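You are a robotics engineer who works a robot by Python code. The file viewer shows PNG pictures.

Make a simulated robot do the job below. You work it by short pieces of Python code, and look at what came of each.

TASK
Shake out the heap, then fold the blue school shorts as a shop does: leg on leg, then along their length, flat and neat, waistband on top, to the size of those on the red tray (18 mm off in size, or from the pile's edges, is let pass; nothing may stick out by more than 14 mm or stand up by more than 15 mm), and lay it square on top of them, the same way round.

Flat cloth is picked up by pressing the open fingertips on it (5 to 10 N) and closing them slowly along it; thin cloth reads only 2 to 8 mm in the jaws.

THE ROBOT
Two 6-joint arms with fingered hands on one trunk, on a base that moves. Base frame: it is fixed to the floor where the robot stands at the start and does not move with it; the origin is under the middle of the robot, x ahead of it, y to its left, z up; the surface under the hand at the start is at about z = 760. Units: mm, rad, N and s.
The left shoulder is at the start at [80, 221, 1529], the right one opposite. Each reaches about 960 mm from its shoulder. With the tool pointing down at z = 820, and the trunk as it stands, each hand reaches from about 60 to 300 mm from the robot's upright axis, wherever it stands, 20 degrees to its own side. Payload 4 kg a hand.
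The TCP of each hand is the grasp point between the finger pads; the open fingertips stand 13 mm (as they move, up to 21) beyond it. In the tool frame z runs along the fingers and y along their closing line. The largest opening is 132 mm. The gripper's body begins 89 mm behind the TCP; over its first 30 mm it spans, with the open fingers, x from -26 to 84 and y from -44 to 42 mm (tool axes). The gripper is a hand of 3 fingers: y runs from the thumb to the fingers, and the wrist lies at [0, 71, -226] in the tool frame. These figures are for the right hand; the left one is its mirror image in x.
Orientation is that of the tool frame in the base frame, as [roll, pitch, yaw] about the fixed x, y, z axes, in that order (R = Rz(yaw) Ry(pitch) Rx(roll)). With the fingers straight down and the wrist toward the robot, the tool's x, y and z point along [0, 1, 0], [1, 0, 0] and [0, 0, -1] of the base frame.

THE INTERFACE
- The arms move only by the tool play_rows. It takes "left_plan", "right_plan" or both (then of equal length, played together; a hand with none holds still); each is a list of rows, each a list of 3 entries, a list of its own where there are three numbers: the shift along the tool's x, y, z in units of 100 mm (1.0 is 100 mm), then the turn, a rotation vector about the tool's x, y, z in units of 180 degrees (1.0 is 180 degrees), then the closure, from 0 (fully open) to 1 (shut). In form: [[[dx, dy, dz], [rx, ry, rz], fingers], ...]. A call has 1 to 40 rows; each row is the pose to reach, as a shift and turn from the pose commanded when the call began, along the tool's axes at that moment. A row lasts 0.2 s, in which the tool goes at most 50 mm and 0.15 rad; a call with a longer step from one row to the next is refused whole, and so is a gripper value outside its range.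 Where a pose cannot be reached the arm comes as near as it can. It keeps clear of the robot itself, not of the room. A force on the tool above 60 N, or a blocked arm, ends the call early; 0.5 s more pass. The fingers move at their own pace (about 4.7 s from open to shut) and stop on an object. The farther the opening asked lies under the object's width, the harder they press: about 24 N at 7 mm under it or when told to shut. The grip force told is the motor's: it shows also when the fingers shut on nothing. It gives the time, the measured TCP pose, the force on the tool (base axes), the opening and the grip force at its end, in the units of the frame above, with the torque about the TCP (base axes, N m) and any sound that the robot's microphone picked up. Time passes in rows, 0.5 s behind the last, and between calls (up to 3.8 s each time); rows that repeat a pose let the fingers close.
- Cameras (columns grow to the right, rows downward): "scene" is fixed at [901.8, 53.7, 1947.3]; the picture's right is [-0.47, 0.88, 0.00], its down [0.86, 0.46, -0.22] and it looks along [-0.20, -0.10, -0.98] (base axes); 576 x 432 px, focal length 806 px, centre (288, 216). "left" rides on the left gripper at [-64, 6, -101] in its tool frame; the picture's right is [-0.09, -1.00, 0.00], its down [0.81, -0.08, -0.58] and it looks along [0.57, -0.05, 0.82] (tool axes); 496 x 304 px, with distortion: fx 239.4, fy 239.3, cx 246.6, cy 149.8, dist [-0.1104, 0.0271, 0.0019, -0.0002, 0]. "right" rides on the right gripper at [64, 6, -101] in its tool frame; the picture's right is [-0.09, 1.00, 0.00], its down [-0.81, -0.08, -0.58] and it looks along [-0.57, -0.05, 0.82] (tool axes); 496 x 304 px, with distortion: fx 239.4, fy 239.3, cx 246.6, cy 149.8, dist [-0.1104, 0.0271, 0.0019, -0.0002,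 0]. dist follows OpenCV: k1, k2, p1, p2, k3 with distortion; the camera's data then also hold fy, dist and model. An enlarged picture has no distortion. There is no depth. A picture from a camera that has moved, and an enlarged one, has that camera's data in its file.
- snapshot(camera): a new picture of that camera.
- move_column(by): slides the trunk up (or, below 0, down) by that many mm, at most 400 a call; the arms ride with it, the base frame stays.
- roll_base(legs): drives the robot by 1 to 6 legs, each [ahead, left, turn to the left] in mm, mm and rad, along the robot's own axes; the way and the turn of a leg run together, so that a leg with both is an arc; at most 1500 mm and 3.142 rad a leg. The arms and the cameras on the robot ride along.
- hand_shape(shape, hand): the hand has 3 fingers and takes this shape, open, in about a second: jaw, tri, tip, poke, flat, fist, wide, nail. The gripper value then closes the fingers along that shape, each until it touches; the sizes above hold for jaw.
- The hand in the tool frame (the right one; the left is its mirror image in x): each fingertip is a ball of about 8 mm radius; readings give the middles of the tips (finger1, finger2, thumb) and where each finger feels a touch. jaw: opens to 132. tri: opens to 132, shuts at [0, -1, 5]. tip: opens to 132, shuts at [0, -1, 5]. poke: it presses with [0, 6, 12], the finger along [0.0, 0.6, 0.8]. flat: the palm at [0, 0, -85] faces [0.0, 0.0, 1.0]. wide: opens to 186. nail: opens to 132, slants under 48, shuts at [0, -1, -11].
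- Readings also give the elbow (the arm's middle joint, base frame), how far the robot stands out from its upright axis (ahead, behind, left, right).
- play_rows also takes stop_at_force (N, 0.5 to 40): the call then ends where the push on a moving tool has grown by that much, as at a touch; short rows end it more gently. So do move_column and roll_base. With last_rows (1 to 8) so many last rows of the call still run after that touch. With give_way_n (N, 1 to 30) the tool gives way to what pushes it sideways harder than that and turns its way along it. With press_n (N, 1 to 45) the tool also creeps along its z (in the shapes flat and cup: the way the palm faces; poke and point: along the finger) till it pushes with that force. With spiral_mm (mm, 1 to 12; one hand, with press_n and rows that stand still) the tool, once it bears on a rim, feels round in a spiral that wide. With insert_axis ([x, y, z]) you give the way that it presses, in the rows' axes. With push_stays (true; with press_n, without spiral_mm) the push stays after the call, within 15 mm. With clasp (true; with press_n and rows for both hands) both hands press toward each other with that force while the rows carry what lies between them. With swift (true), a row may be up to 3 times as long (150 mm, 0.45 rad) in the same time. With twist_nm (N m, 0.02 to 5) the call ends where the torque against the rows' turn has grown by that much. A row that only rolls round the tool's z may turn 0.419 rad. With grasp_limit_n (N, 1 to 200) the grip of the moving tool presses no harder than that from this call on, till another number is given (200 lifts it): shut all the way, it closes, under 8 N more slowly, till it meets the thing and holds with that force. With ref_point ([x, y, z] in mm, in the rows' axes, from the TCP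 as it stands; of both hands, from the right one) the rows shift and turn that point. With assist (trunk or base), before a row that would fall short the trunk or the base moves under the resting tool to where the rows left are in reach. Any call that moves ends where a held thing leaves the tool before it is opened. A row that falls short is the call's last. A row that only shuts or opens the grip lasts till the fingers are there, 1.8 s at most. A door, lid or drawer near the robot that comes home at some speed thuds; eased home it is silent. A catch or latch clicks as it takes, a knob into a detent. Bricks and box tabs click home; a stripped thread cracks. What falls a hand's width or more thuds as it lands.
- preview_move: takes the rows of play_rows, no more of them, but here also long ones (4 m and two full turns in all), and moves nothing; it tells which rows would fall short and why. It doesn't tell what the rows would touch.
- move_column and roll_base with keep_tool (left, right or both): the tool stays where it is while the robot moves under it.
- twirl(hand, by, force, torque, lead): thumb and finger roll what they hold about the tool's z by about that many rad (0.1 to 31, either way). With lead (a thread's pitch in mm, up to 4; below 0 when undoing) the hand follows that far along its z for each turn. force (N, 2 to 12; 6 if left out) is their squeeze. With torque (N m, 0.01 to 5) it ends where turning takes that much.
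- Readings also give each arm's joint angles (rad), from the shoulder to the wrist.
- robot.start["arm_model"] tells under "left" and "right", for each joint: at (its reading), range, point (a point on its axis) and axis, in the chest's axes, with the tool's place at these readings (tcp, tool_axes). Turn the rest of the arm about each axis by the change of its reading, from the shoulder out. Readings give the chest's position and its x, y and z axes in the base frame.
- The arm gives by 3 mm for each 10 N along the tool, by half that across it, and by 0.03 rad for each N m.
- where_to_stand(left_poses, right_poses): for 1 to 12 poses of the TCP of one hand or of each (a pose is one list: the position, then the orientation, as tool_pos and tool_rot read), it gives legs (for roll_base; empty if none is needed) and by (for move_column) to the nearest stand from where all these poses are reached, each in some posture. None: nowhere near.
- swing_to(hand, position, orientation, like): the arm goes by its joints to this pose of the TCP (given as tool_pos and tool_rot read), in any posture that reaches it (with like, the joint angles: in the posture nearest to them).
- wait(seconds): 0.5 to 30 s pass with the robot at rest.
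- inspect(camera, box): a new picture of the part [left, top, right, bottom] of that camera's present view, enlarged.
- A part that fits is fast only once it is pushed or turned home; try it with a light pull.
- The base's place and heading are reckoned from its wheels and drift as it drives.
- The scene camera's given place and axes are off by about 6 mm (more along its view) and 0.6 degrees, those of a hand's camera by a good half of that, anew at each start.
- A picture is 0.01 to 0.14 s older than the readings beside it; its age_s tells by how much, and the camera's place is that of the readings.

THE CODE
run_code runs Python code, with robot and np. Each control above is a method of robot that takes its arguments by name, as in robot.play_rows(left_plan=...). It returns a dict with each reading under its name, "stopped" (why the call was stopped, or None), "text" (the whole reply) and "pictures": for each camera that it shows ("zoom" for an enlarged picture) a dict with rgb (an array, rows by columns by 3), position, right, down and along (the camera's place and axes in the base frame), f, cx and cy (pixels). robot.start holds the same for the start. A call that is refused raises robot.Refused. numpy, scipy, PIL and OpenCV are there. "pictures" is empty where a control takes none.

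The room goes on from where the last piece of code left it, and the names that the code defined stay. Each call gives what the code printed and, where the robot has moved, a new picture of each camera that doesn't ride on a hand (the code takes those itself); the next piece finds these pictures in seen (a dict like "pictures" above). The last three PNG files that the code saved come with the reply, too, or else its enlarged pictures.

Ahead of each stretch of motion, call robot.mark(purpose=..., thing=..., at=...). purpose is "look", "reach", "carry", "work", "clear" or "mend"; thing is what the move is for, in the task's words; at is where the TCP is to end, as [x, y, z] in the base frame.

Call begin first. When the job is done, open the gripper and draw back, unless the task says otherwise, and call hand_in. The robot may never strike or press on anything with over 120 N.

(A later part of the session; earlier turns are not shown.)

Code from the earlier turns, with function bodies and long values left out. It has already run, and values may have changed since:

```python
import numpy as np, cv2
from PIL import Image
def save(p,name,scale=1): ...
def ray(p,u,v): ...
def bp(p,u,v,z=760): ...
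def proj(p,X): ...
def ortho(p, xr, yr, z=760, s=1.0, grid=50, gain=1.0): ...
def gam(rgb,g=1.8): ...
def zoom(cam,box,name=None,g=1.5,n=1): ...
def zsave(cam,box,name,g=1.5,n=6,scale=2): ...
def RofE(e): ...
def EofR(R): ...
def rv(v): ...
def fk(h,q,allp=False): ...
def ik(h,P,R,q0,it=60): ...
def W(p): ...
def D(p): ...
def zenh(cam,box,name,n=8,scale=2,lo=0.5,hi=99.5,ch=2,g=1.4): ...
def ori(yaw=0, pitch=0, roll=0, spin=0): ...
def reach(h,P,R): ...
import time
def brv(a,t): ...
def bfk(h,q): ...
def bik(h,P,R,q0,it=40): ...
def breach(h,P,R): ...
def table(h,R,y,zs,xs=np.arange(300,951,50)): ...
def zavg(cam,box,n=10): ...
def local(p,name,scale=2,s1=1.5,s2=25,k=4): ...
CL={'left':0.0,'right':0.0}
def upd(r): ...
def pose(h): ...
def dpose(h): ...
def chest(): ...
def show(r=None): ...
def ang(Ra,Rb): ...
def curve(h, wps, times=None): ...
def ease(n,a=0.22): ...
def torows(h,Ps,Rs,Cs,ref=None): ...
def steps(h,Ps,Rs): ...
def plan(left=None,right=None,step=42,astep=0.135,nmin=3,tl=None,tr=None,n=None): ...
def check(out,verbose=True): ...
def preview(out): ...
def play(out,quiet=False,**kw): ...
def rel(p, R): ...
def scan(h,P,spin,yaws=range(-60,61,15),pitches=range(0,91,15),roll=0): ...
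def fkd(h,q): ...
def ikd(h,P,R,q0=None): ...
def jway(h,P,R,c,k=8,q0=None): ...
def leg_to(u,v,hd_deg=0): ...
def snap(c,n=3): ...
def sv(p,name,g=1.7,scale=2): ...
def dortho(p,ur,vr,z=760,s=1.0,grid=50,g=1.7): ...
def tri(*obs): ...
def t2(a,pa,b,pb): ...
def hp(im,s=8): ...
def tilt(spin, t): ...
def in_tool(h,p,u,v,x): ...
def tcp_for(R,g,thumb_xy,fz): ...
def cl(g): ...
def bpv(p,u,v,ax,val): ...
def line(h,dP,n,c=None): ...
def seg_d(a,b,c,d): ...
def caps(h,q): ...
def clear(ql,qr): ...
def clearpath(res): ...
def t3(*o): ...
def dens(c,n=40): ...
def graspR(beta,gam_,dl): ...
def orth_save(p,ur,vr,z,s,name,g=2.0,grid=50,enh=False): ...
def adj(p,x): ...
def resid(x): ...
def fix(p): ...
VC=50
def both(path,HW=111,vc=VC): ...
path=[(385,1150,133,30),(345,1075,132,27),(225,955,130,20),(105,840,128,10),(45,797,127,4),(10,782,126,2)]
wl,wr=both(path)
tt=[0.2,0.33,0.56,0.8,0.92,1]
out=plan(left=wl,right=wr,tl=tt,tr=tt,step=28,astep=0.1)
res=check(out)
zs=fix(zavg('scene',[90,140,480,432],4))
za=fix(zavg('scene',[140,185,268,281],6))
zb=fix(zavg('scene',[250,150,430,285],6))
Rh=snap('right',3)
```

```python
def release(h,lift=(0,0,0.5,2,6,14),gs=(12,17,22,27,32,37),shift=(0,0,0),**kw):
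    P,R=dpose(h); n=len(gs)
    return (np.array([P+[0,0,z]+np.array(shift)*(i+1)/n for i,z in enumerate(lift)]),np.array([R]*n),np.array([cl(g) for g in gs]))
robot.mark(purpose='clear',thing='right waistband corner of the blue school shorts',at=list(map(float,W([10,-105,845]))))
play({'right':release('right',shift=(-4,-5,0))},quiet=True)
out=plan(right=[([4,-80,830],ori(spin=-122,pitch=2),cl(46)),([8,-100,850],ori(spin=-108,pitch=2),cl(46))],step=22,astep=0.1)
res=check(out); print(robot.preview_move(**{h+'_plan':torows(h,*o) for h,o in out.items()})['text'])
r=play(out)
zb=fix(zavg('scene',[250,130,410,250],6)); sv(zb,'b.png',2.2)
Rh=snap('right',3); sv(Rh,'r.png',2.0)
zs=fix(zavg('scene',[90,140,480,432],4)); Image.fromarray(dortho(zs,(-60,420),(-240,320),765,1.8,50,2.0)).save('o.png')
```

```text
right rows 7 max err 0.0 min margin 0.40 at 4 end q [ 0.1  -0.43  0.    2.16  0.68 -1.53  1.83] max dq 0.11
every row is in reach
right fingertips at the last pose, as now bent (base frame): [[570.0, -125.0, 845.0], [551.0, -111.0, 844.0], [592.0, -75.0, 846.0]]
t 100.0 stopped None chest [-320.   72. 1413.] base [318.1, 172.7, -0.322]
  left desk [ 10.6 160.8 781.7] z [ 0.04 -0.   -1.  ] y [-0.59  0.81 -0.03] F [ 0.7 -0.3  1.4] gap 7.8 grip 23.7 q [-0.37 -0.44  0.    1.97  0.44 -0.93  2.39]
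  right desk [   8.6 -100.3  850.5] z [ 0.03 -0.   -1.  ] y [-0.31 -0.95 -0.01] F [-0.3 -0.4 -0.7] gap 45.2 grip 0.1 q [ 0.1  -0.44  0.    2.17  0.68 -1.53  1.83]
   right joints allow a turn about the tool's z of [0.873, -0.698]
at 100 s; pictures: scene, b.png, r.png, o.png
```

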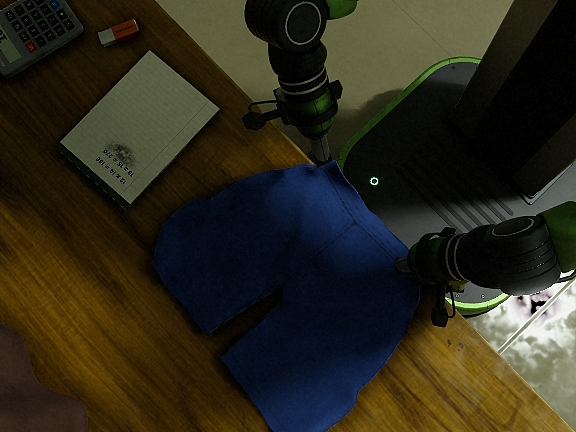

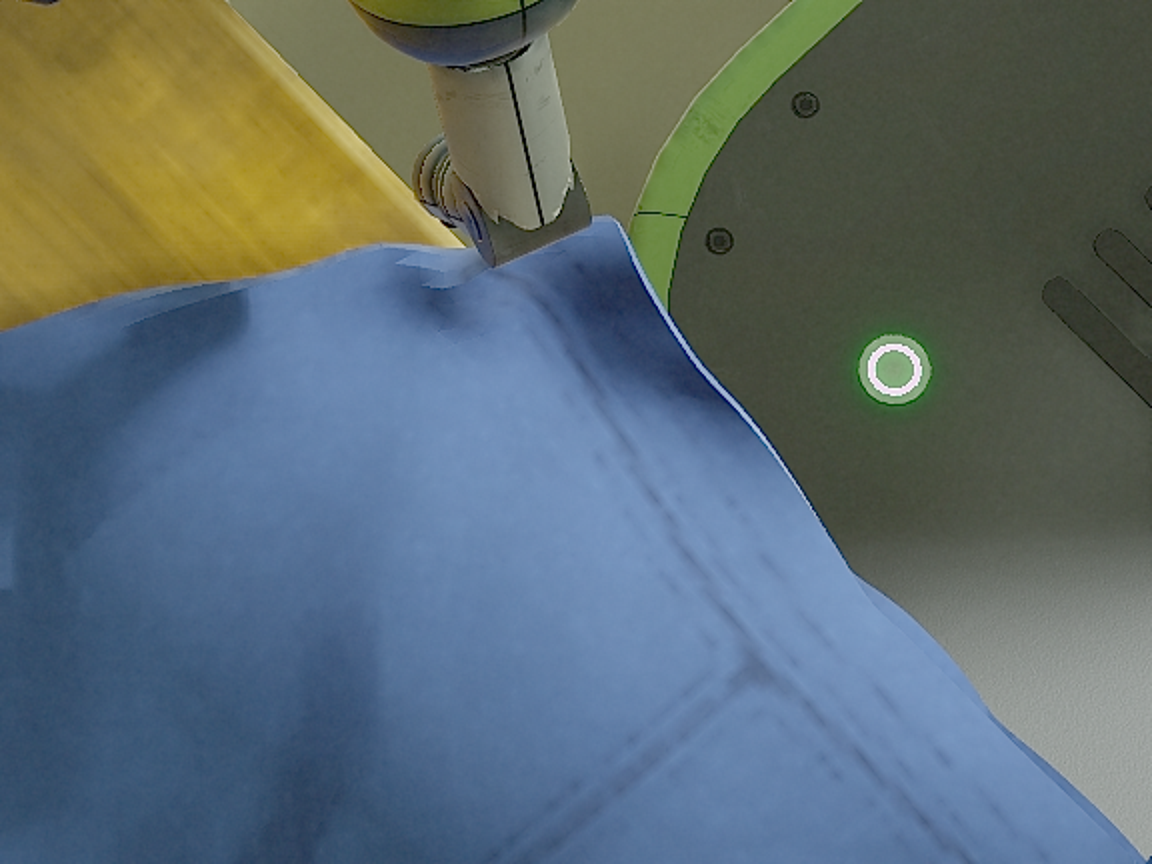

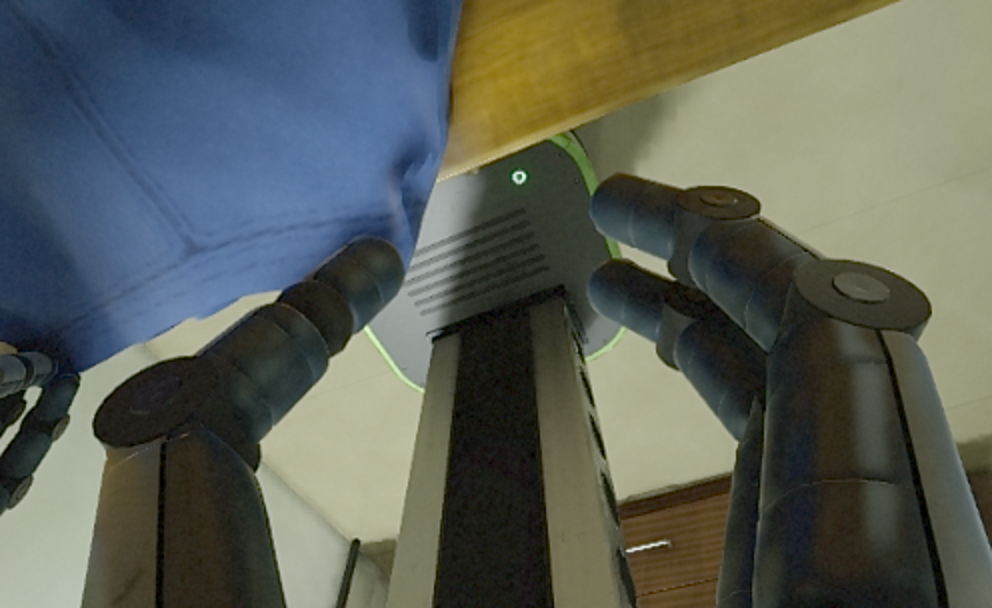

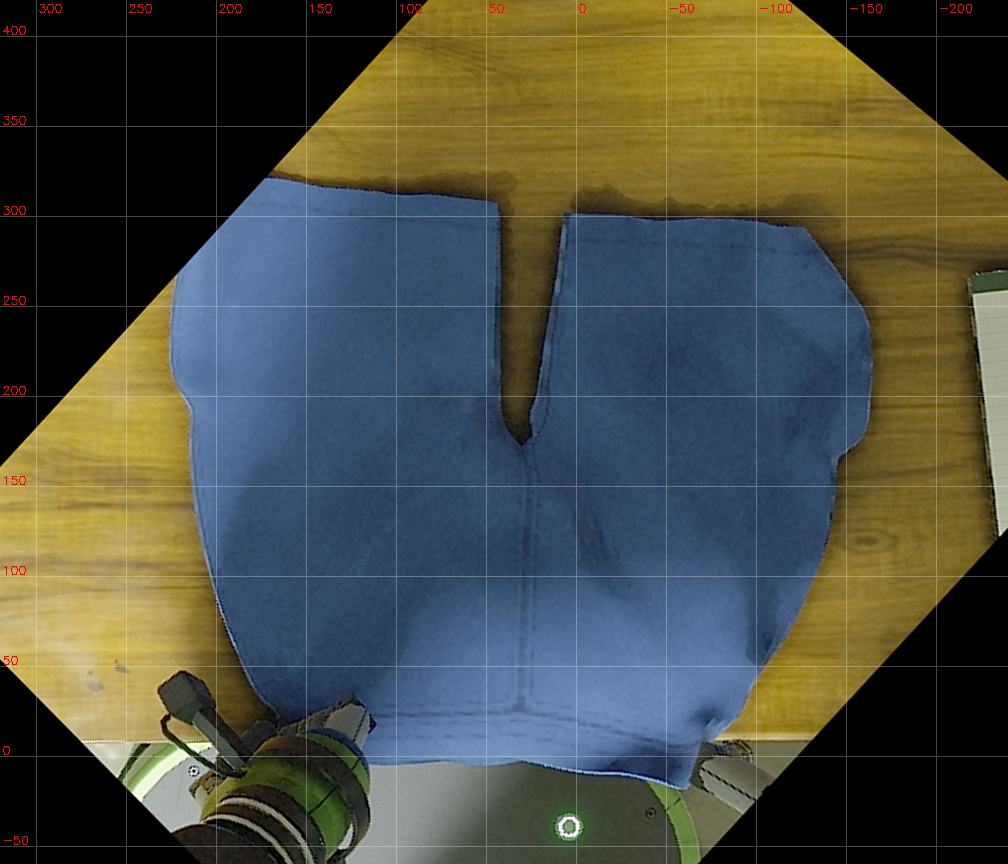

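```python
robot.mark(purpose='look',thing='rolled right waistband corner of the blue school shorts',at=list(map(float,W([20,-150,815]))))
Rk=ori(spin=-152,roll=22)
out=plan(right=[([12,-135,815],Rk,cl(70))],step=22,astep=0.12)
res=check(out); print(robot.preview_move(**{h+'_plan':torows(h,*o) for h,o in out.items()})['text'])
P=np.array([12,-135,815.]); c=P+Rk@np.array([64,6,-101.]); print(c, [ (Rk.T@(np.array(x)-c)).round() for x in ([-15,-60,795],[-15,-55,760])])
```

```text
right rows 10 max err 0.0 min margin 0.41 at 0 end q [ 0.5  -0.43  0.    1.98  0.91 -1.32  2.16] max dq 0.05
right hand would fall short: row 5, 6, 7, 8, 9, 10 (row 5: the arm would meet the robot's body; short by 5.0 mm and 0.087 rad; the last pose is in reach with the trunk moved by 100.0 mm; with assist the robot looks for a place from which the rows are in reach)
right fingertips at the last pose, as now bent (base frame): [[540.0, -145.0, 801.0], [536.0, -122.0, 809.0], [599.0, -126.0, 817.0]]
[  36.74849446 -227.84088882  886.4218551 ] [array([-131.,  -11.,  148.]), array([-124.,   -7.,  182.])]
at 100 s; pictures: scene
```

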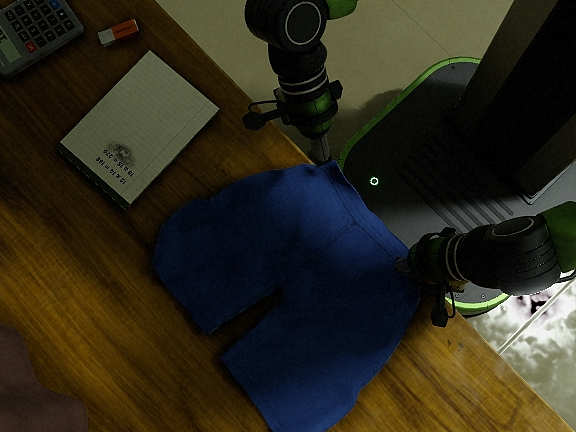

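```python
robot.mark(purpose='reach',thing='tucked right hem corner of the blue school shorts',at=list(map(float,W([335,-130,825]))))
out=plan(right=[([170,-125,860],ori(spin=-98,pitch=3),cl(60)),([338,-128,828],ori(spin=-88,pitch=4),cl(70))],step=36,astep=0.12)
res=check(out); print(robot.preview_move(**{h+'_plan':torows(h,*o) for h,o in out.items()})['text'])
r=play(out)
Rh=snap('right',3); sv(Rh,'r.png',2.0)
zr=zavg('right',[165,90,335,230],5); sv(zr,'zr.png',2.2)
```

```text
right rows 12 max err 0.0 min margin 0.30 at 5 end q [ 0.1   0.56  0.    0.93  0.7  -1.54  1.38] max dq 0.19
every row is in reach
right fingertips at the last pose, as now bent (base frame): [[881.0, -263.0, 824.0], [858.0, -256.0, 823.0], [888.0, -199.0, 824.0]]
t 102.9 stopped None chest [-318.   72. 1413.] base [318.1, 172.7, -0.322]
  left desk [ 10.7 160.7 781.7] z [ 0.04 -0.   -1.  ] y [-0.59  0.81 -0.03] F [ 0.7 -0.3  1.7] gap 7.8 grip 23.5 q [-0.37 -0.44  0.    1.97  0.44 -0.93  2.39]
  right desk [ 338.1 -126.6  827.9] z [ 0.07 -0.   -1.  ] y [ 0.04 -1.    0.  ] F [ 0.  -0.9  0. ] gap 68.6 grip 0.0 q [ 0.1   0.53  0.    0.99  0.7  -1.56  1.4 ]
   right joints allow a turn about the tool's z of [1.396, -1.222]
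at 103 s; pictures: scene, r.png, zr.png
```

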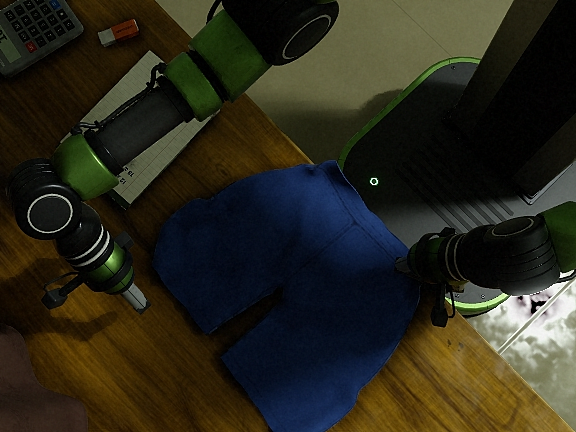

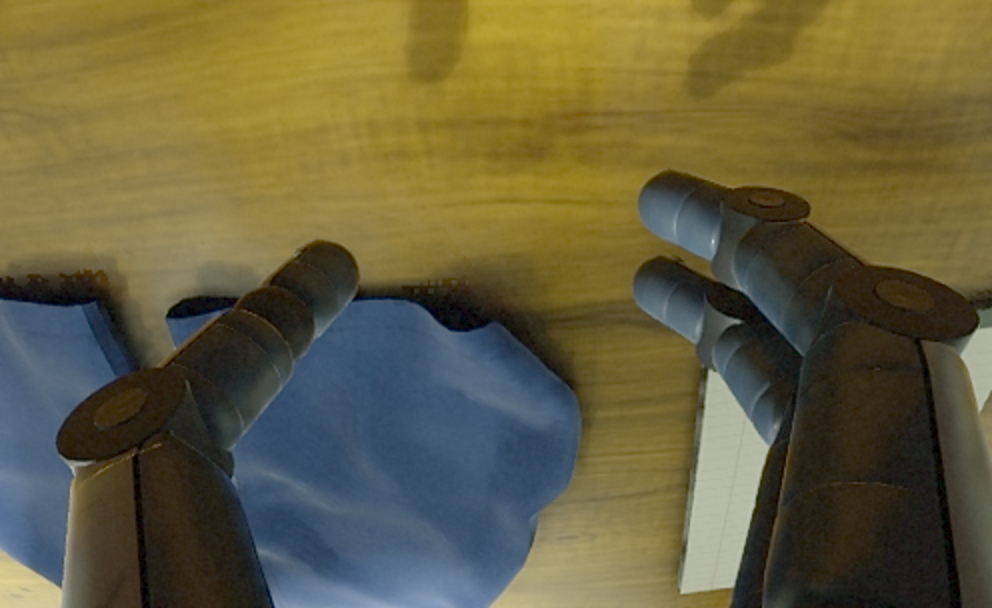

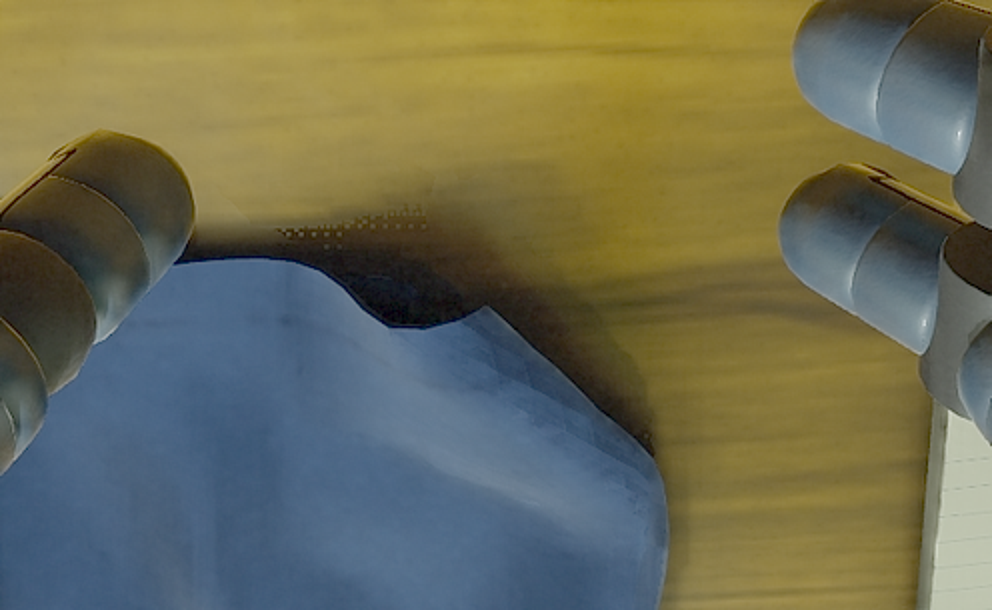

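```python
zq=zavg('right',[200,130,283,181],16); a=zq['avg']; im=(255*np.clip(a/70,0,1)**0.6).astype('uint8'); Image.fromarray(im).resize((992,610),Image.BICUBIC).save('zq.png')
zs=fix(zavg('scene',[140,200,236,272],6)); sv(zs,'s.png',2.2)
print(t3((za,(108,722)),(zr,(487,306))), t3((za,(205,360)),(zr,(657,460))))
print('hem arch',[bpv(zr,u/2,v/2,0,297) for u,v in [(250,258),(325,275),(390,327),(430,327),(487,306),(380,278)]])
print(tri((za,310,64),(Rh,267,257)))
```

```text
(array([ 292.5, -124.2,  776.7]), [1.1, 1.1]) (array([ 241.7, -160.6,  765.1]), [0.8, 0.8])
hem arch [array([297. , -79.5, 763.7]), array([297. , -95.2, 771.3]), array([ 297. , -108.8,  789.4]), array([ 297. , -115.7,  790. ]), array([ 297. , -125.5,  784.3]), array([ 297. , -105.7,  773.3])]
(array([ 165.3, -140.2,  776.4]), [1.3, 1.3])
at 103 s; pictures: zq.png, s.png
```

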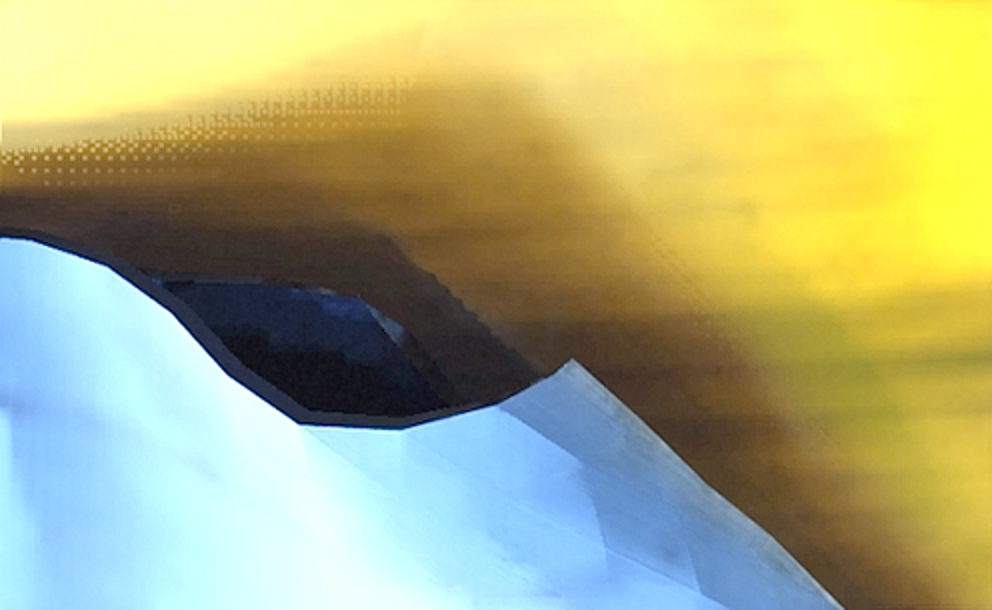

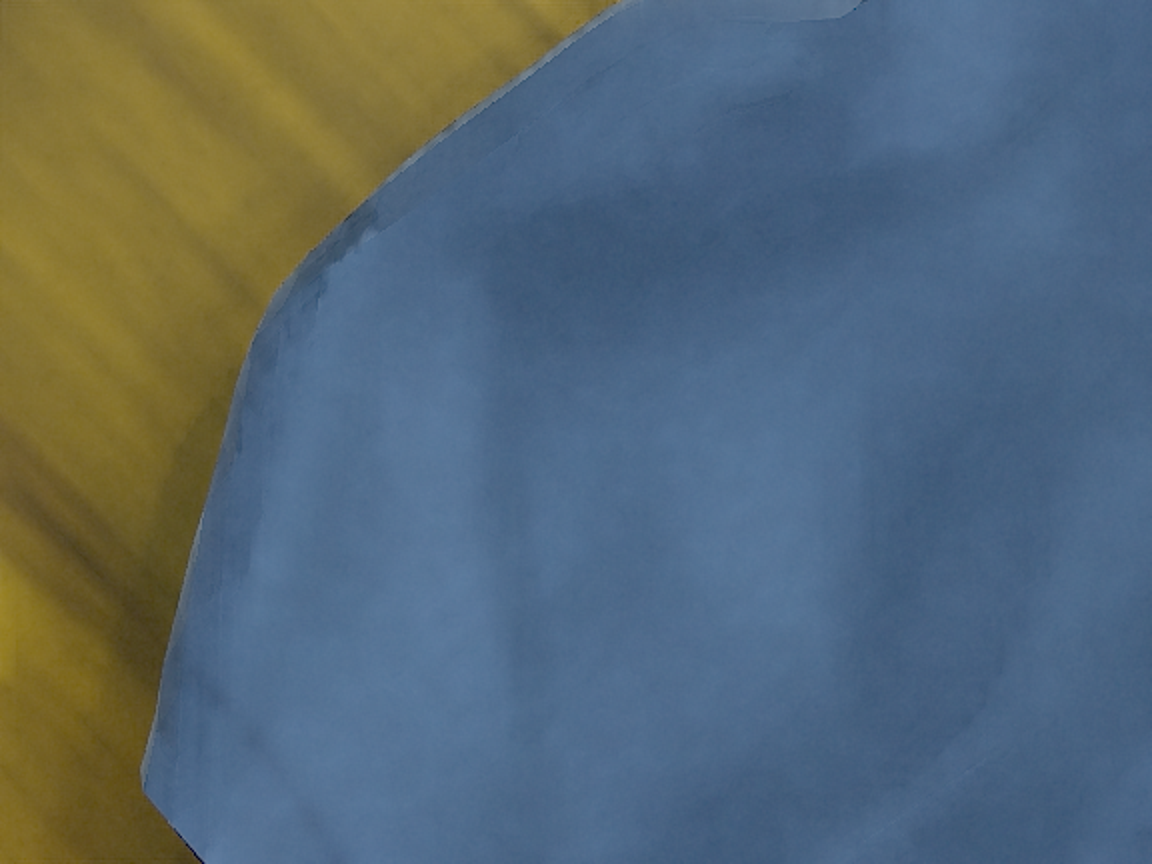

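```python
robot.mark(purpose='mend',thing='tucked right hem corner of the blue school shorts',at=list(map(float,W([200,-145,778]))))
RT=tilt(-90,16); TT=(198,-130); Pg=tcp_for(RT,38,TT,770.5); print(Pg)
out=plan(right=[([235,-152,818],tilt(-90,10),cl(42)),(Pg+[2,0,16],RT,cl(38)),(Pg,RT,cl(38))],step=24,astep=0.1)
res=check(out); r=play(out)
zr=zavg('right',[160,50,330,200],3); sv(zr,'zr.png',2.0)
```

```text
[ 198.         -157.6884997   782.88564195]
right rows 10 max err 0.0 min margin 0.22 at 7 end q [ 0.32  0.24  0.    1.21  0.93 -1.76  1.3 ] max dq 0.08
t 105.4 stopped None chest [-319.   72. 1413.] base [318.1, 172.7, -0.322]
  left desk [ 10.9 160.6 781.5] z [ 0.04 -0.   -1.  ] y [-0.59  0.81 -0.02] F [ 0.9 -0.3  1.4] gap 7.8 grip 24.4 q [-0.37 -0.44  0.    1.97  0.44 -0.93  2.39]
  right desk [ 198.1 -158.1  782.8] z [ 0.    0.28 -0.96] y [ 0.   -0.96 -0.28] F [ 0.1 -0.9 -1.6] gap 37.8 grip 0.1 q [ 0.32  0.23  0.    1.23  0.94 -1.77  1.3 ]
   right joints allow a turn about the tool's z of [1.571, -0.524]
at 105 s; pictures: scene, zr.png
```

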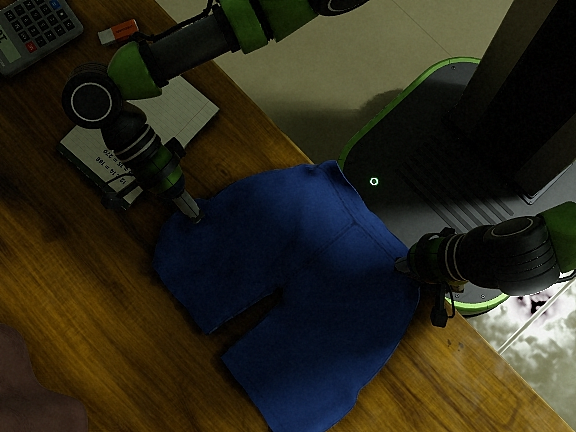

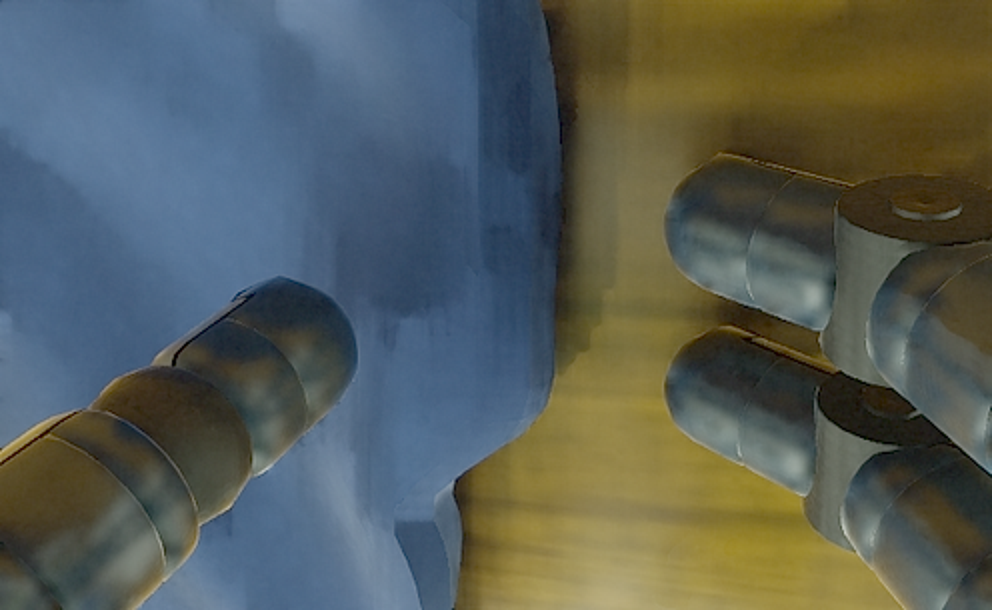

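```python
gs=np.array([34,30,26,22,18,14,10,6,2,2,2.]); ts=np.interp(gs,[0,18,38],[8,8,14])
Rs=np.array([tilt(-90,t) for t in ts]); Ps=np.array([tcp_for(Rk,g,np.array(TT)+np.array([0,-1])*(38-g)*0.1,769) for Rk,g in zip(Rs,gs)])
r=play({'right':(Ps,Rs,cl(gs))}); print(r['right_fingertips'])
zr=zavg('right',[160,50,330,200],3); sv(zr,'zr.png',2.0)
```

```text
t 108.1 stopped None chest [-319.   72. 1413.] base [318.1, 172.7, -0.322]
  left desk [ 10.8 160.7 781.6] z [ 0.04 -0.   -1.  ] y [-0.59  0.81 -0.03] F [ 0.6 -0.4  1.5] gap 7.8 grip 23.9 q [-0.37 -0.44  0.    1.97  0.44 -0.93  2.39]
  right desk [ 198.5 -143.8  776. ] z [-0.    0.13 -0.99] y [ 0.   -0.99 -0.13] F [ 0.3 -1.3  0.6] gap 9.0 grip 23.8 q [ 0.23  0.19  0.    1.31  0.81 -1.69  1.37]
   left_mean force [0.52, -0.49, 1.56]
   right_mean force [-0.14, -1.42, 0.4]
   right joints allow a turn about the tool's z of [1.396, -0.698]
[[11.8, 5.8, 3.2], [-12.1, 5.4, 2.4], [-0.4, -5.5, 0.0]]
at 108 s; pictures: scene, zr.png
```

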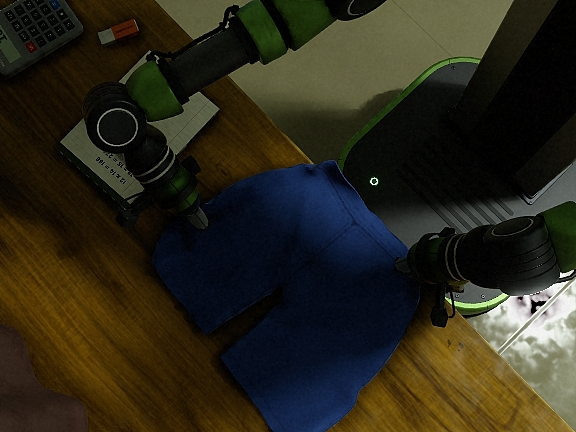

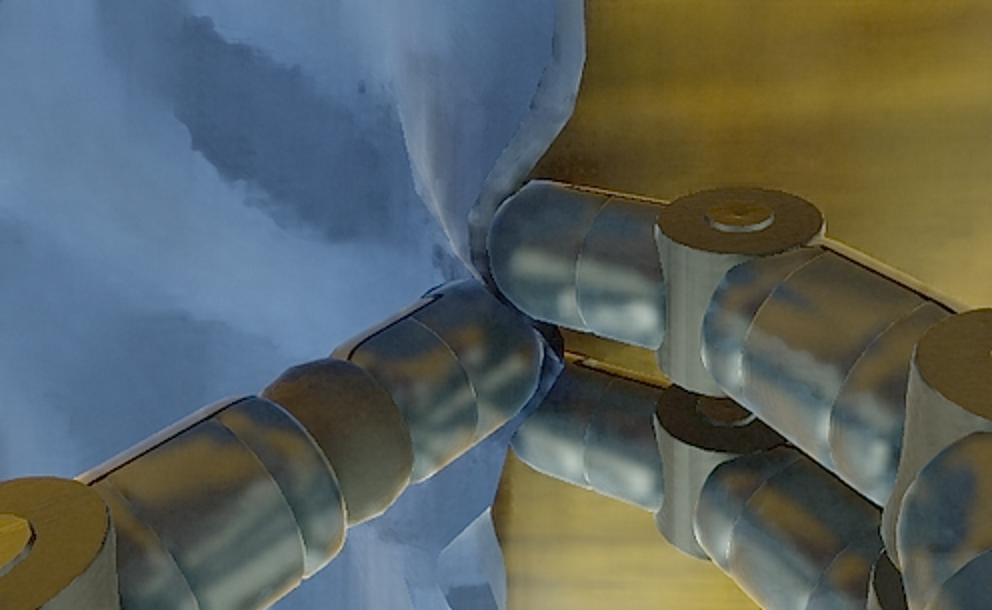

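```python
out=plan(right=[([199,-138,815],tilt(-90,12),CL['right']),([200,-116,866],tilt(-90,18),CL['right'])],step=22,astep=0.1)
res=check(out); r=play(out)
Rh=snap('right',2); sv(Rh,'r.png',2.0)
zs=fix(zavg('scene',[110,170,290,305],4)); sv(zs,'s.png',2.2)
```

```text
right rows 6 max err 0.0 min margin 0.17 at 5 end q [ 0.25  0.19  0.    1.5   1.02 -1.84  1.56] max dq 0.05
t 110.0 stopped None chest [-319.   72. 1413.] base [318.1, 172.7, -0.322]
  left desk [ 10.8 160.7 781.6] z [ 0.04 -0.   -1.  ] y [-0.59  0.81 -0.03] F [ 0.7 -0.3  1.4] gap 7.8 grip 24.3 q [-0.37 -0.44  0.    1.97  0.44 -0.93  2.39]
  right desk [ 199.5 -116.2  865.5] z [ 0.    0.31 -0.95] y [-0.   -0.95 -0.31] F [-1.4 -1.4 -2.5] gap 8.2 grip 24.0 q [ 0.25  0.18  0.    1.52  1.03 -1.84  1.56]
   right joints allow a turn about the tool's z of [1.396, -0.175]
at 110 s; pictures: scene, r.png, s.png
```

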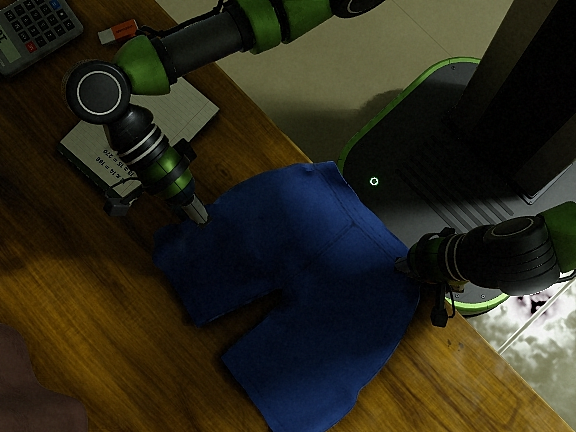

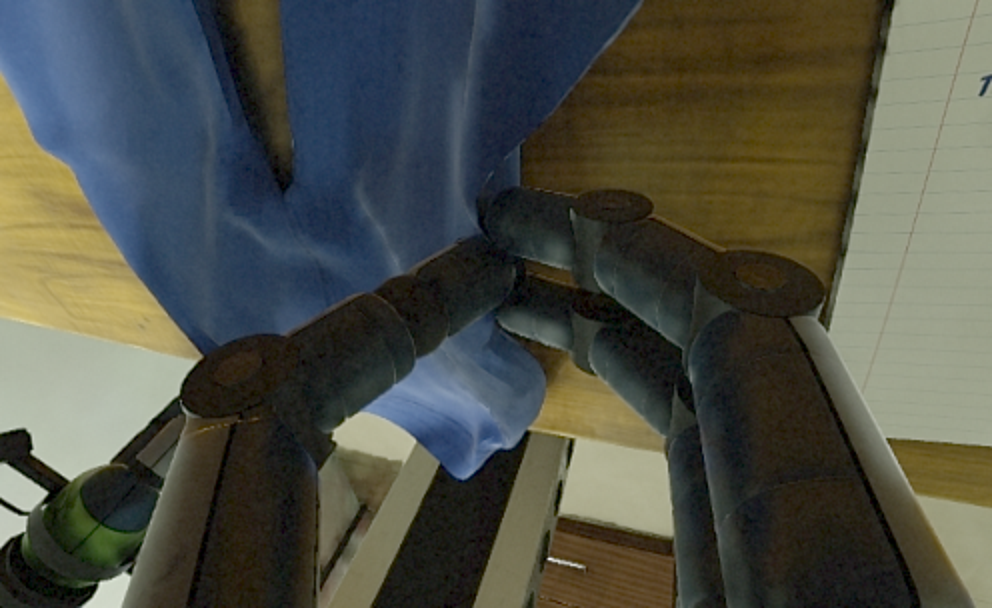

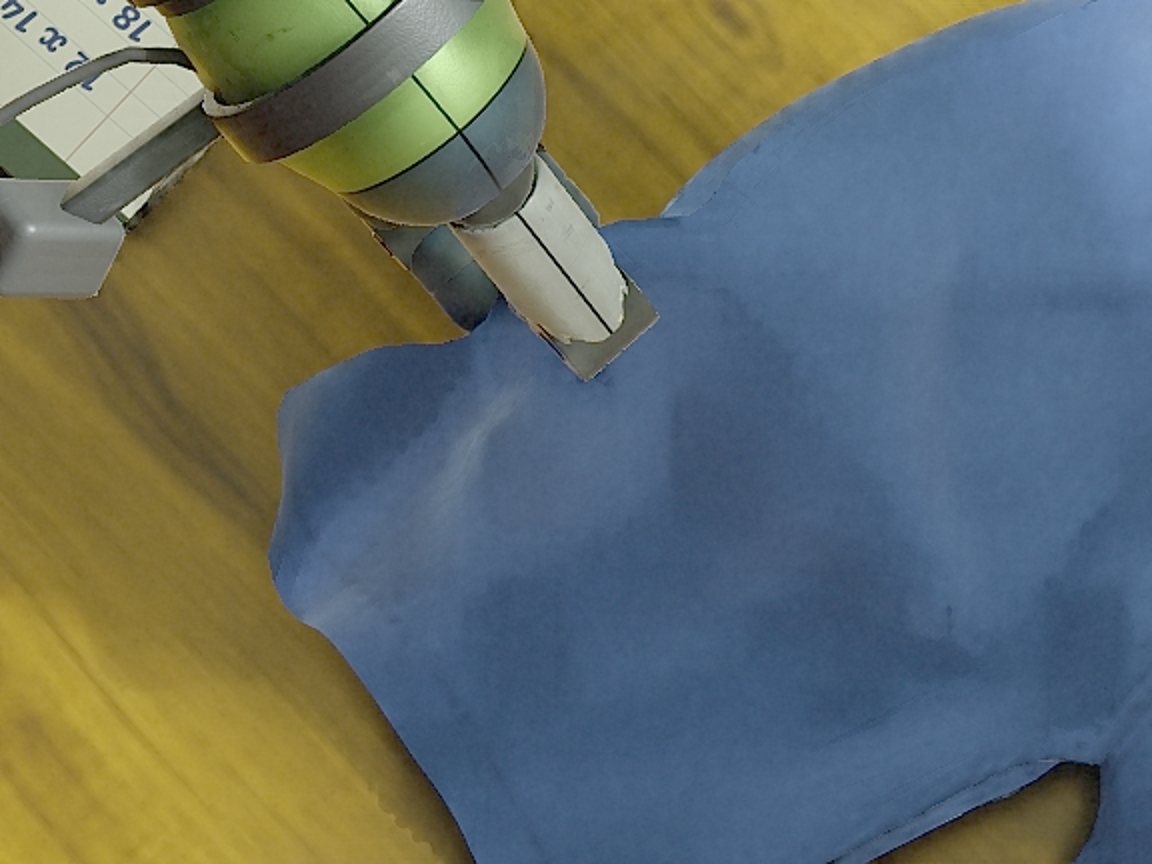

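```python
c=CL['right']
out=plan(right=[([200,-112,825],tilt(-90,22),c),([199,-122,795],tilt(-90,26),c),([198,-146,779],tilt(-90,28),c)],step=14,astep=0.1)
res=check(out); r=play(out)
Rh=snap('right',2); sv(Rh,'r.png',2.0)
zs=fix(zavg('scene',[90,140,480,432],4)); Image.fromarray(dortho(zs,(-60,420),(-240,320),765,1.8,50,2.0)).save('o.png')
```

```text
right rows 10 max err 0.0 min margin 0.18 at 0 end q [ 0.37  0.3   0.    1.01  1.1  -1.8   1.19] max dq 0.08
t 112.9 stopped None chest [-319.   72. 1413.] base [318.1, 172.7, -0.322]
  left desk [ 10.7 160.7 781.6] z [ 0.04 -0.   -1.  ] y [-0.59  0.81 -0.02] F [ 0.7 -0.6  1.6] gap 7.8 grip 23.7 q [-0.37 -0.44  0.    1.97  0.44 -0.93  2.39]
  right desk [ 198.2 -146.   778.8] z [-0.    0.47 -0.88] y [-0.   -0.88 -0.47] F [-1.9 -1.5 -1.2] gap 8.2 grip 24.3 q [ 0.38  0.29  0.    1.04  1.1  -1.8   1.2 ]
   right joints allow a turn about the tool's z of [1.571, -0.349]
at 113 s; pictures: scene, r.png, o.png
```

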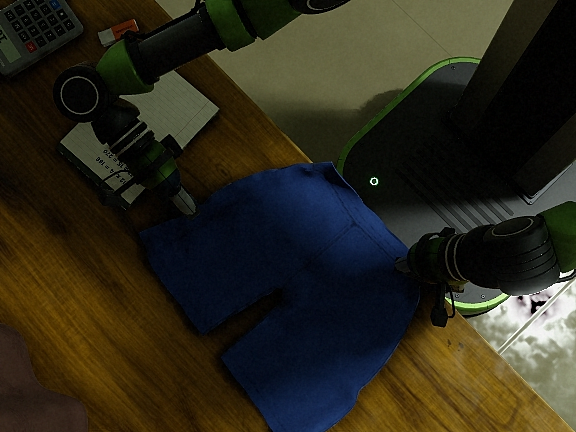

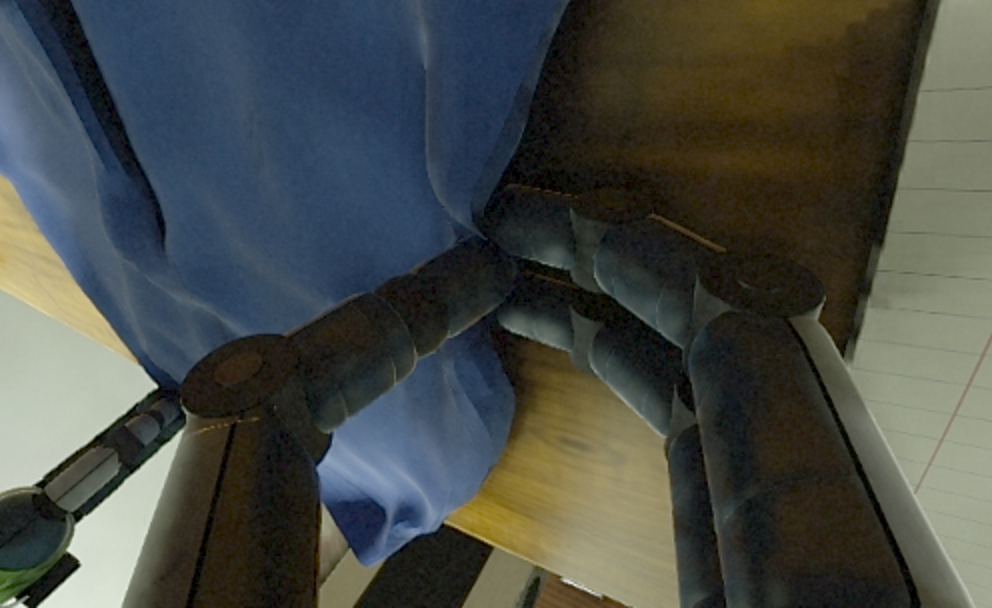

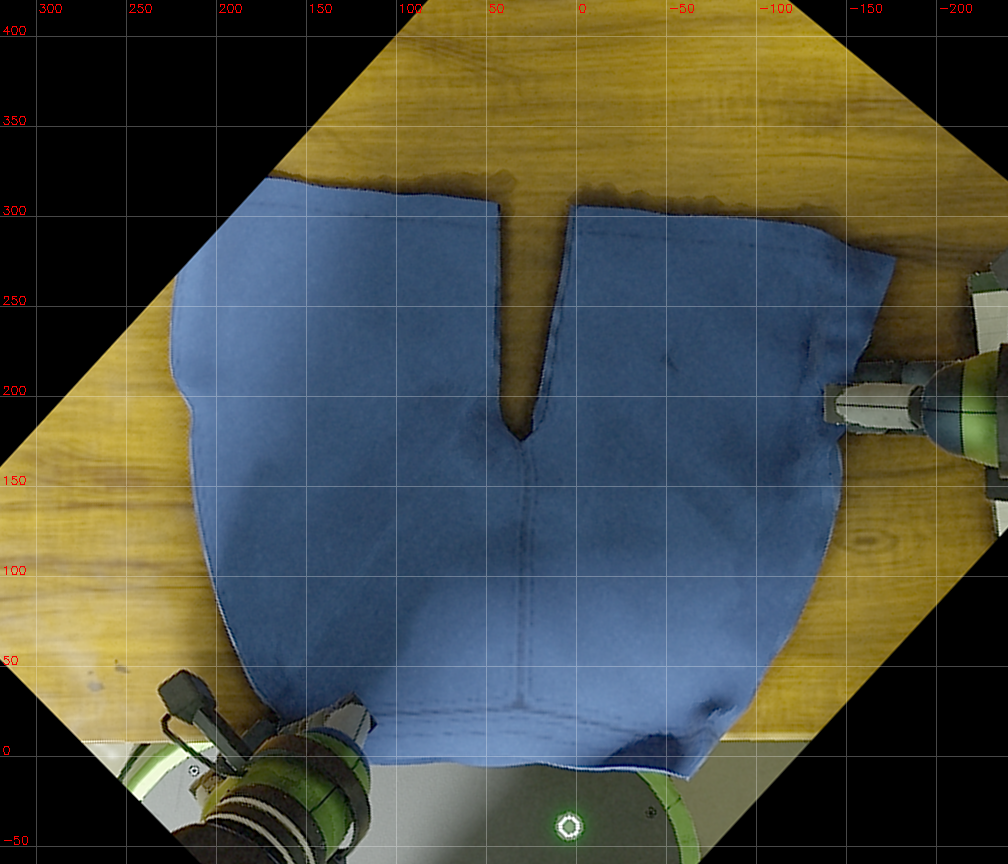

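```python
robot.mark(purpose='clear',thing='right side seam of the blue school shorts',at=list(map(float,W([185,-165,860]))))
P,R=dpose('right'); gs=np.array([14,19,24,29,34,38.]); th=P+R@np.array([0,-7,2])
Rs=np.array([tilt(-90,t) for t in (26,24,22,20,18,16)]); Ps=np.array([tcp_for(Rk,g,th[:2]+[0,-0.25*(g-8)],z) for Rk,g,z in zip(Rs,gs,(770.5,770.5,770.5,771,773,780))])
play({'right':(Ps,Rs,cl(gs))},quiet=True)
out=plan(right=[([190,-168,835],tilt(-90,8),cl(42)),([150,-150,870],ori(spin=-85,pitch=12),cl(42))],step=28,astep=0.1); check(out); r=play(out)
zs=fix(zavg('scene',[90,140,480,432],4)); Image.fromarray(dortho(zs,(-60,420),(-240,320),765,1.8,50,2.0)).save('o.png')
def stand_eval(st,tracks,seedq=None):
    u,v,hd,hz=st; Rz=rv([0,0,np.radians(hd)]); c=np.array([u,v,hz]); qs={}; marg=9; q2=9
    for h,(Ps,Rs) in tracks.items():
        Pr=(np.array(Ps)-c)@Rz; Rr=Rz.T@np.array(Rs); q,m=breach(h,Pr,Rr)
        if m.min()<0: return None
        qs[h]=q; marg=min(marg,m.min()); q2=min(q2,q[:,1].min())
    cl_=min(clear(a,b)[0] for a,b in zip(qs['left'],qs['right'])) if len(qs)==2 else 999
    return round(marg,2),round(q2,2),cl_
def arc(a,b,hh,n=5):
    t=np.linspace(0,np.pi,n); a=np.array(a,float); b=np.array(b,float); return a+np.outer((1-np.cos(t))/2,b-a)+np.outer(np.sin(t),[0,0,hh])
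res=[]; t0=time.time()
for hd in (20,35,50):
  for u in (-330,-380):
    for v in (-260,-180,-100,-20):
      for hz in (1400,1340,1280):
        tr={'left':(arc([15,158,775],[5,-85,785],105),[ori(spin=110)]*5),'right':(arc([308,205,775],[275,-160,785],150),[ori(spin=-90,pitch=10)]*5)}
        e=stand_eval((u,v,hd,hz),tr)
        if e: res.append((e,u,v,hd,hz))
for x in sorted(res,key=lambda x:-min(x[0][0]*200,(x[0][1]+0.5)*300,x[0][2]))[:15]: print(x)
print(time.time()-t0)
```

```text
right rows 6 max err 0.0 min margin 0.16 at 2 end q [ 0.22 -0.05  0.    1.89  0.73 -1.8   1.39] max dq 0.16
t 116.4 stopped None chest [-319.   72. 1413.] base [318.1, 172.6, -0.322]
  left desk [ 11.  160.8 781.5] z [ 0.04 -0.   -1.  ] y [-0.59  0.81 -0.02] F [ 0.8 -0.1  1.5] gap 7.8 grip 23.3 q [-0.37 -0.44  0.    1.97  0.44 -0.93  2.39]
  right desk [ 150.1 -150.1  870.1] z [ 0.21 -0.   -0.98] y [ 0.08 -1.    0.02] F [ 0.7  0.4 -0.8] gap 40.6 grip 0.0 q [ 0.22 -0.06  0.    1.91  0.73 -1.8   1.39]
   right joints allow a turn about the tool's z of [1.571, -0.349]
((np.float64(0.38), np.float64(0.12), 84), -380, -100, 35, 1400)
((np.float64(0.36), np.float64(-0.01), 84), -330, -100, 35, 1400)
((np.float64(0.34), np.float64(0.05), 96), -380, -180, 50, 1400)
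((np.float64(0.35), np.float64(-0.15), 66), -330, -20, 20, 1400)
((np.float64(0.31), np.float64(0.05), 55), -380, -100, 50, 1400)
((np.float64(0.27), np.float64(-0.09), 100), -330, -180, 50, 1400)
((np.float64(0.26), np.float64(0.13), 67), -380, -100, 35, 1340)
((np.float64(0.3), np.float64(-0.08), 52), -330, -100, 50, 1400)
((np.float64(0.25), np.float64(-0.01), 51), -380, -20, 20, 1340)
((np.float64(0.22), np.float64(-0.14), 48), -330, -20, 20, 1340)
((np.float64(0.22), np.float64(-0.01), 69), -330, -100, 35, 1340)
((np.float64(0.22), np.float64(0.05), 82), -380, -180, 50, 1340)
((np.float64(0.29), np.float64(0.14), 43), -380, -20, 35, 1400)
((np.float64(0.21), np.float64(-0.11), 89), -330, -100, 20, 1340)
((np.float64(0.26), np.float64(0.01), 38), -330, -20, 35, 1400)
18.877108812332153
at 116 s; pictures: scene, o.png
```

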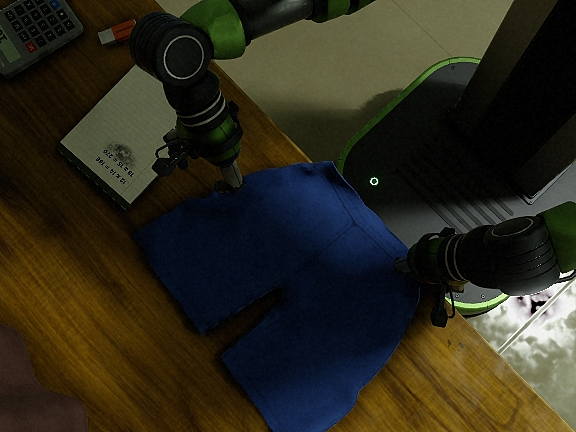

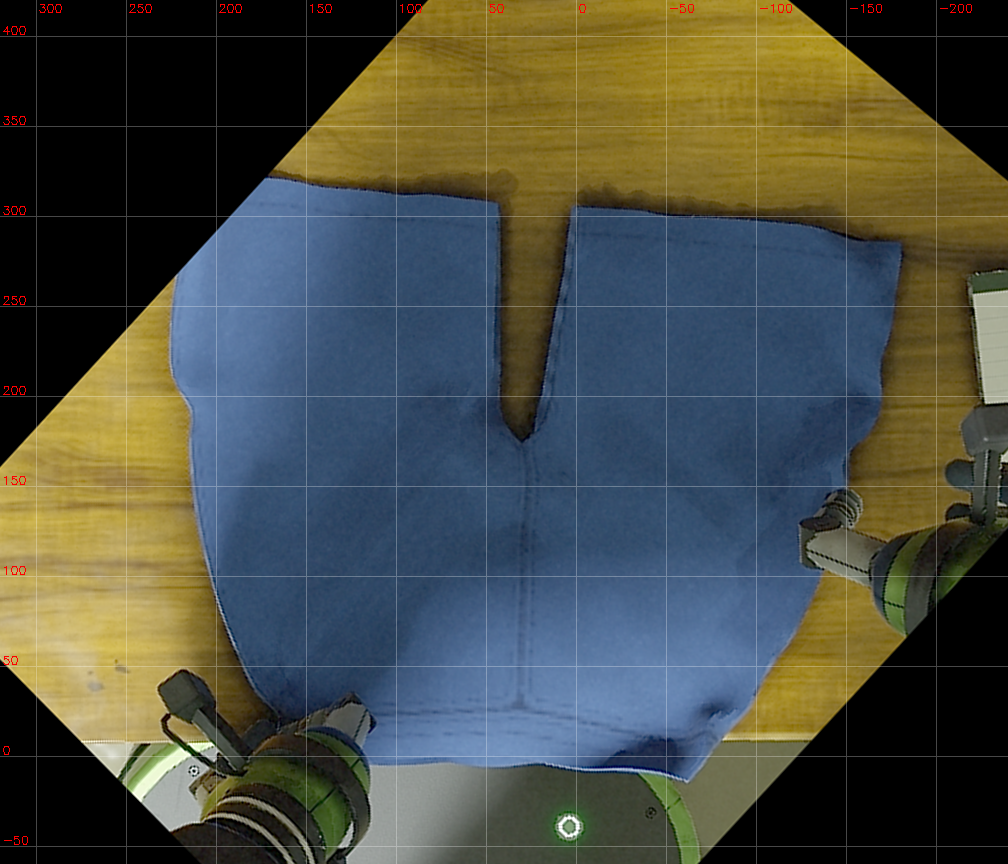

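```python
res=[]; t0=time.time(); PLn,RLn=dpose('left')
for hd in (15,25,35):
  for u in (-420,-460,-500):
    for v in (-160,-90,-20):
      fx=None
      for nm,Rk in (('s-90p60',ori(spin=-90,pitch=60,yaw=10)),('s0p45',ori(spin=0,pitch=45,yaw=10))):
        e=stand_eval((u,v,hd,1413),{'left':([PLn]*2,[RLn]*2),'right':([[-45,-60,790],[0,-100,775]],[Rk]*2)})
        if e and (fx is None or e[1]>fx[1][1]): fx=(nm,e)
      if not fx or fx[1][1]<-0.5: continue
      for hz in (1413,1340,1270):
        tr={'left':(arc([15,158,775],[5,-85,785],105),[ori(spin=110)]*5),'right':(arc([308,205,775],[275,-160,785],150),[ori(spin=-90,pitch=14)]*5)}
        e=stand_eval((u,v,hd,hz),tr)
        if e: res.append((e,fx,u,v,hd,hz))
for x in sorted(res,key=lambda x:-min(x[0][0]*200,(x[1][1][1]+0.5)*300,x[0][2]))[:12]: print(str(x).replace('np.float64',''))
print(time.time()-t0)
```

```text
(((0.1), (0.24), 79), ('s0p45', ((0.52), (-0.42), 137)), -420, -160, 35, 1270)
(((0.13), (0.2), 63), ('s0p45', ((0.56), (-0.46), 149)), -420, -90, 25, 1270)
(((0.19), (0.08), 47), ('s0p45', ((0.58), (-0.5), 149)), -420, -20, 15, 1270)
(((0.21), (0.33), 52), ('s0p45', ((0.58), (-0.5), 149)), -460, -90, 35, 1270)
31.594175815582275
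at 116 s; pictures: none, as the robot has not moved
```

```python
for st in [(-450,40,0,1413),(-480,40,0,1413),(-480,0,8,1413),(-510,0,8,1413),(-510,40,0,1413)]:
    row=[]
    for Rk,pts in ((ori(spin=0,pitch=62),[[-65,-55,790],[0,-100,775]]),(ori(spin=0,pitch=45),[[-45,-55,790],[0,-100,775]]),(ori(spin=-90,pitch=60),[[-45,-55,790],[0,-100,775]])):
        row.append(stand_eval(st,{'left':([PLn]*2,[RLn]*2),'right':(pts,[Rk]*2)}))
    print(st,str(row).replace('np.float64',''))
```

```text
(-450, 40, 0, 1413) [((0.68), (-0.47), 160), ((0.54), (-0.34), 129), ((0.62), (-0.53), 149)]
(-480, 40, 0, 1413) [((0.74), (-0.41), 160), ((0.53), (-0.27), 129), ((0.69), (-0.46), 149)]
(-480, 0, 8, 1413) [((0.73), (-0.43), 160), ((0.53), (-0.3), 129), ((0.65), (-0.5), 149)]
(-510, 0, 8, 1413) [((0.78), (-0.37), 160), ((0.52), (-0.23), 129), ((0.72), (-0.44), 149)]
(-510, 40, 0, 1413) [((0.8), (-0.35), 160), ((0.52), (-0.19), 129), ((0.76), (-0.39), 149)]
at 116 s; pictures: none, as the robot has not moved
```

```python
robot.mark(purpose='mend',thing='rolled right waistband corner of the blue school shorts',at=list(map(float,W([-60,-60,790]))))
lg=leg_to(-490,45,0.65); print(lg); lg[2]=0.0
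r=upd(robot.roll_base(legs=[lg],keep_tool='left')); show()
Rk=ori(spin=0,pitch=62)
out=plan(right=jway('right',np.array([-62,-62,792.]),Rk,cl(44),q0=[-0.2,-0.35,0,1.75,0,-1,-0.2]),step=30,astep=0.13)
res=check(out); clearpath(res); print(robot.preview_move(**{h+'_plan':torows(h,*o) for h,o in out.items()})['text']); print(out['right'][0][::2].round())
```

```text
[-167.42396872374917, -23.955459990398147, -1.3246992953797054e-05]
t 120.5 stopped None chest [-485.   47. 1413.] base [152.4, 206.6, -0.322]
  left desk [ 11.3 160.4 781.7] z [ 0.04 -0.   -1.  ] y [-0.59  0.81 -0.02] F [-0.3 -1.   0.5] gap 7.8 grip 24.1 q [-0.15 -0.02  0.    1.61  0.55 -1.09  2.19]
  right desk [ -16.8 -175.8  869.9] z [ 0.21 -0.   -0.98] y [ 0.08 -1.    0.02] F [ 0.8 -0.1 -0.6] gap 40.6 grip 0.0 q [ 0.22 -0.07  0.    1.91  0.73 -1.8   1.39]
right rows 17 max err 0.0 min margin 0.22 at 0 end q [-0.54 -0.42  0.    1.82 -0.22 -1.08  0.62] max dq 0.08
arm gap (141, 'palm', 'cam') at 10 end (160, 'palm', 'cam')
every row is in reach
right fingertips at the last pose, as now bent (base frame): [[543.0, -33.0, 815.0], [534.0, -55.0, 816.0], [511.0, -35.0, 764.0]]
[[ -17. -174.  867.]
 [ -18. -163.  847.]
 [ -23. -147.  821.]
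 [ -29. -134.  805.]
 [ -34. -120.  796.]
 [ -41. -104.  792.]
 [ -49.  -85.  791.]
 [ -59.  -68.  792.]
 [ -62.  -62.  792.]]
at 120 s; pictures: scene
```

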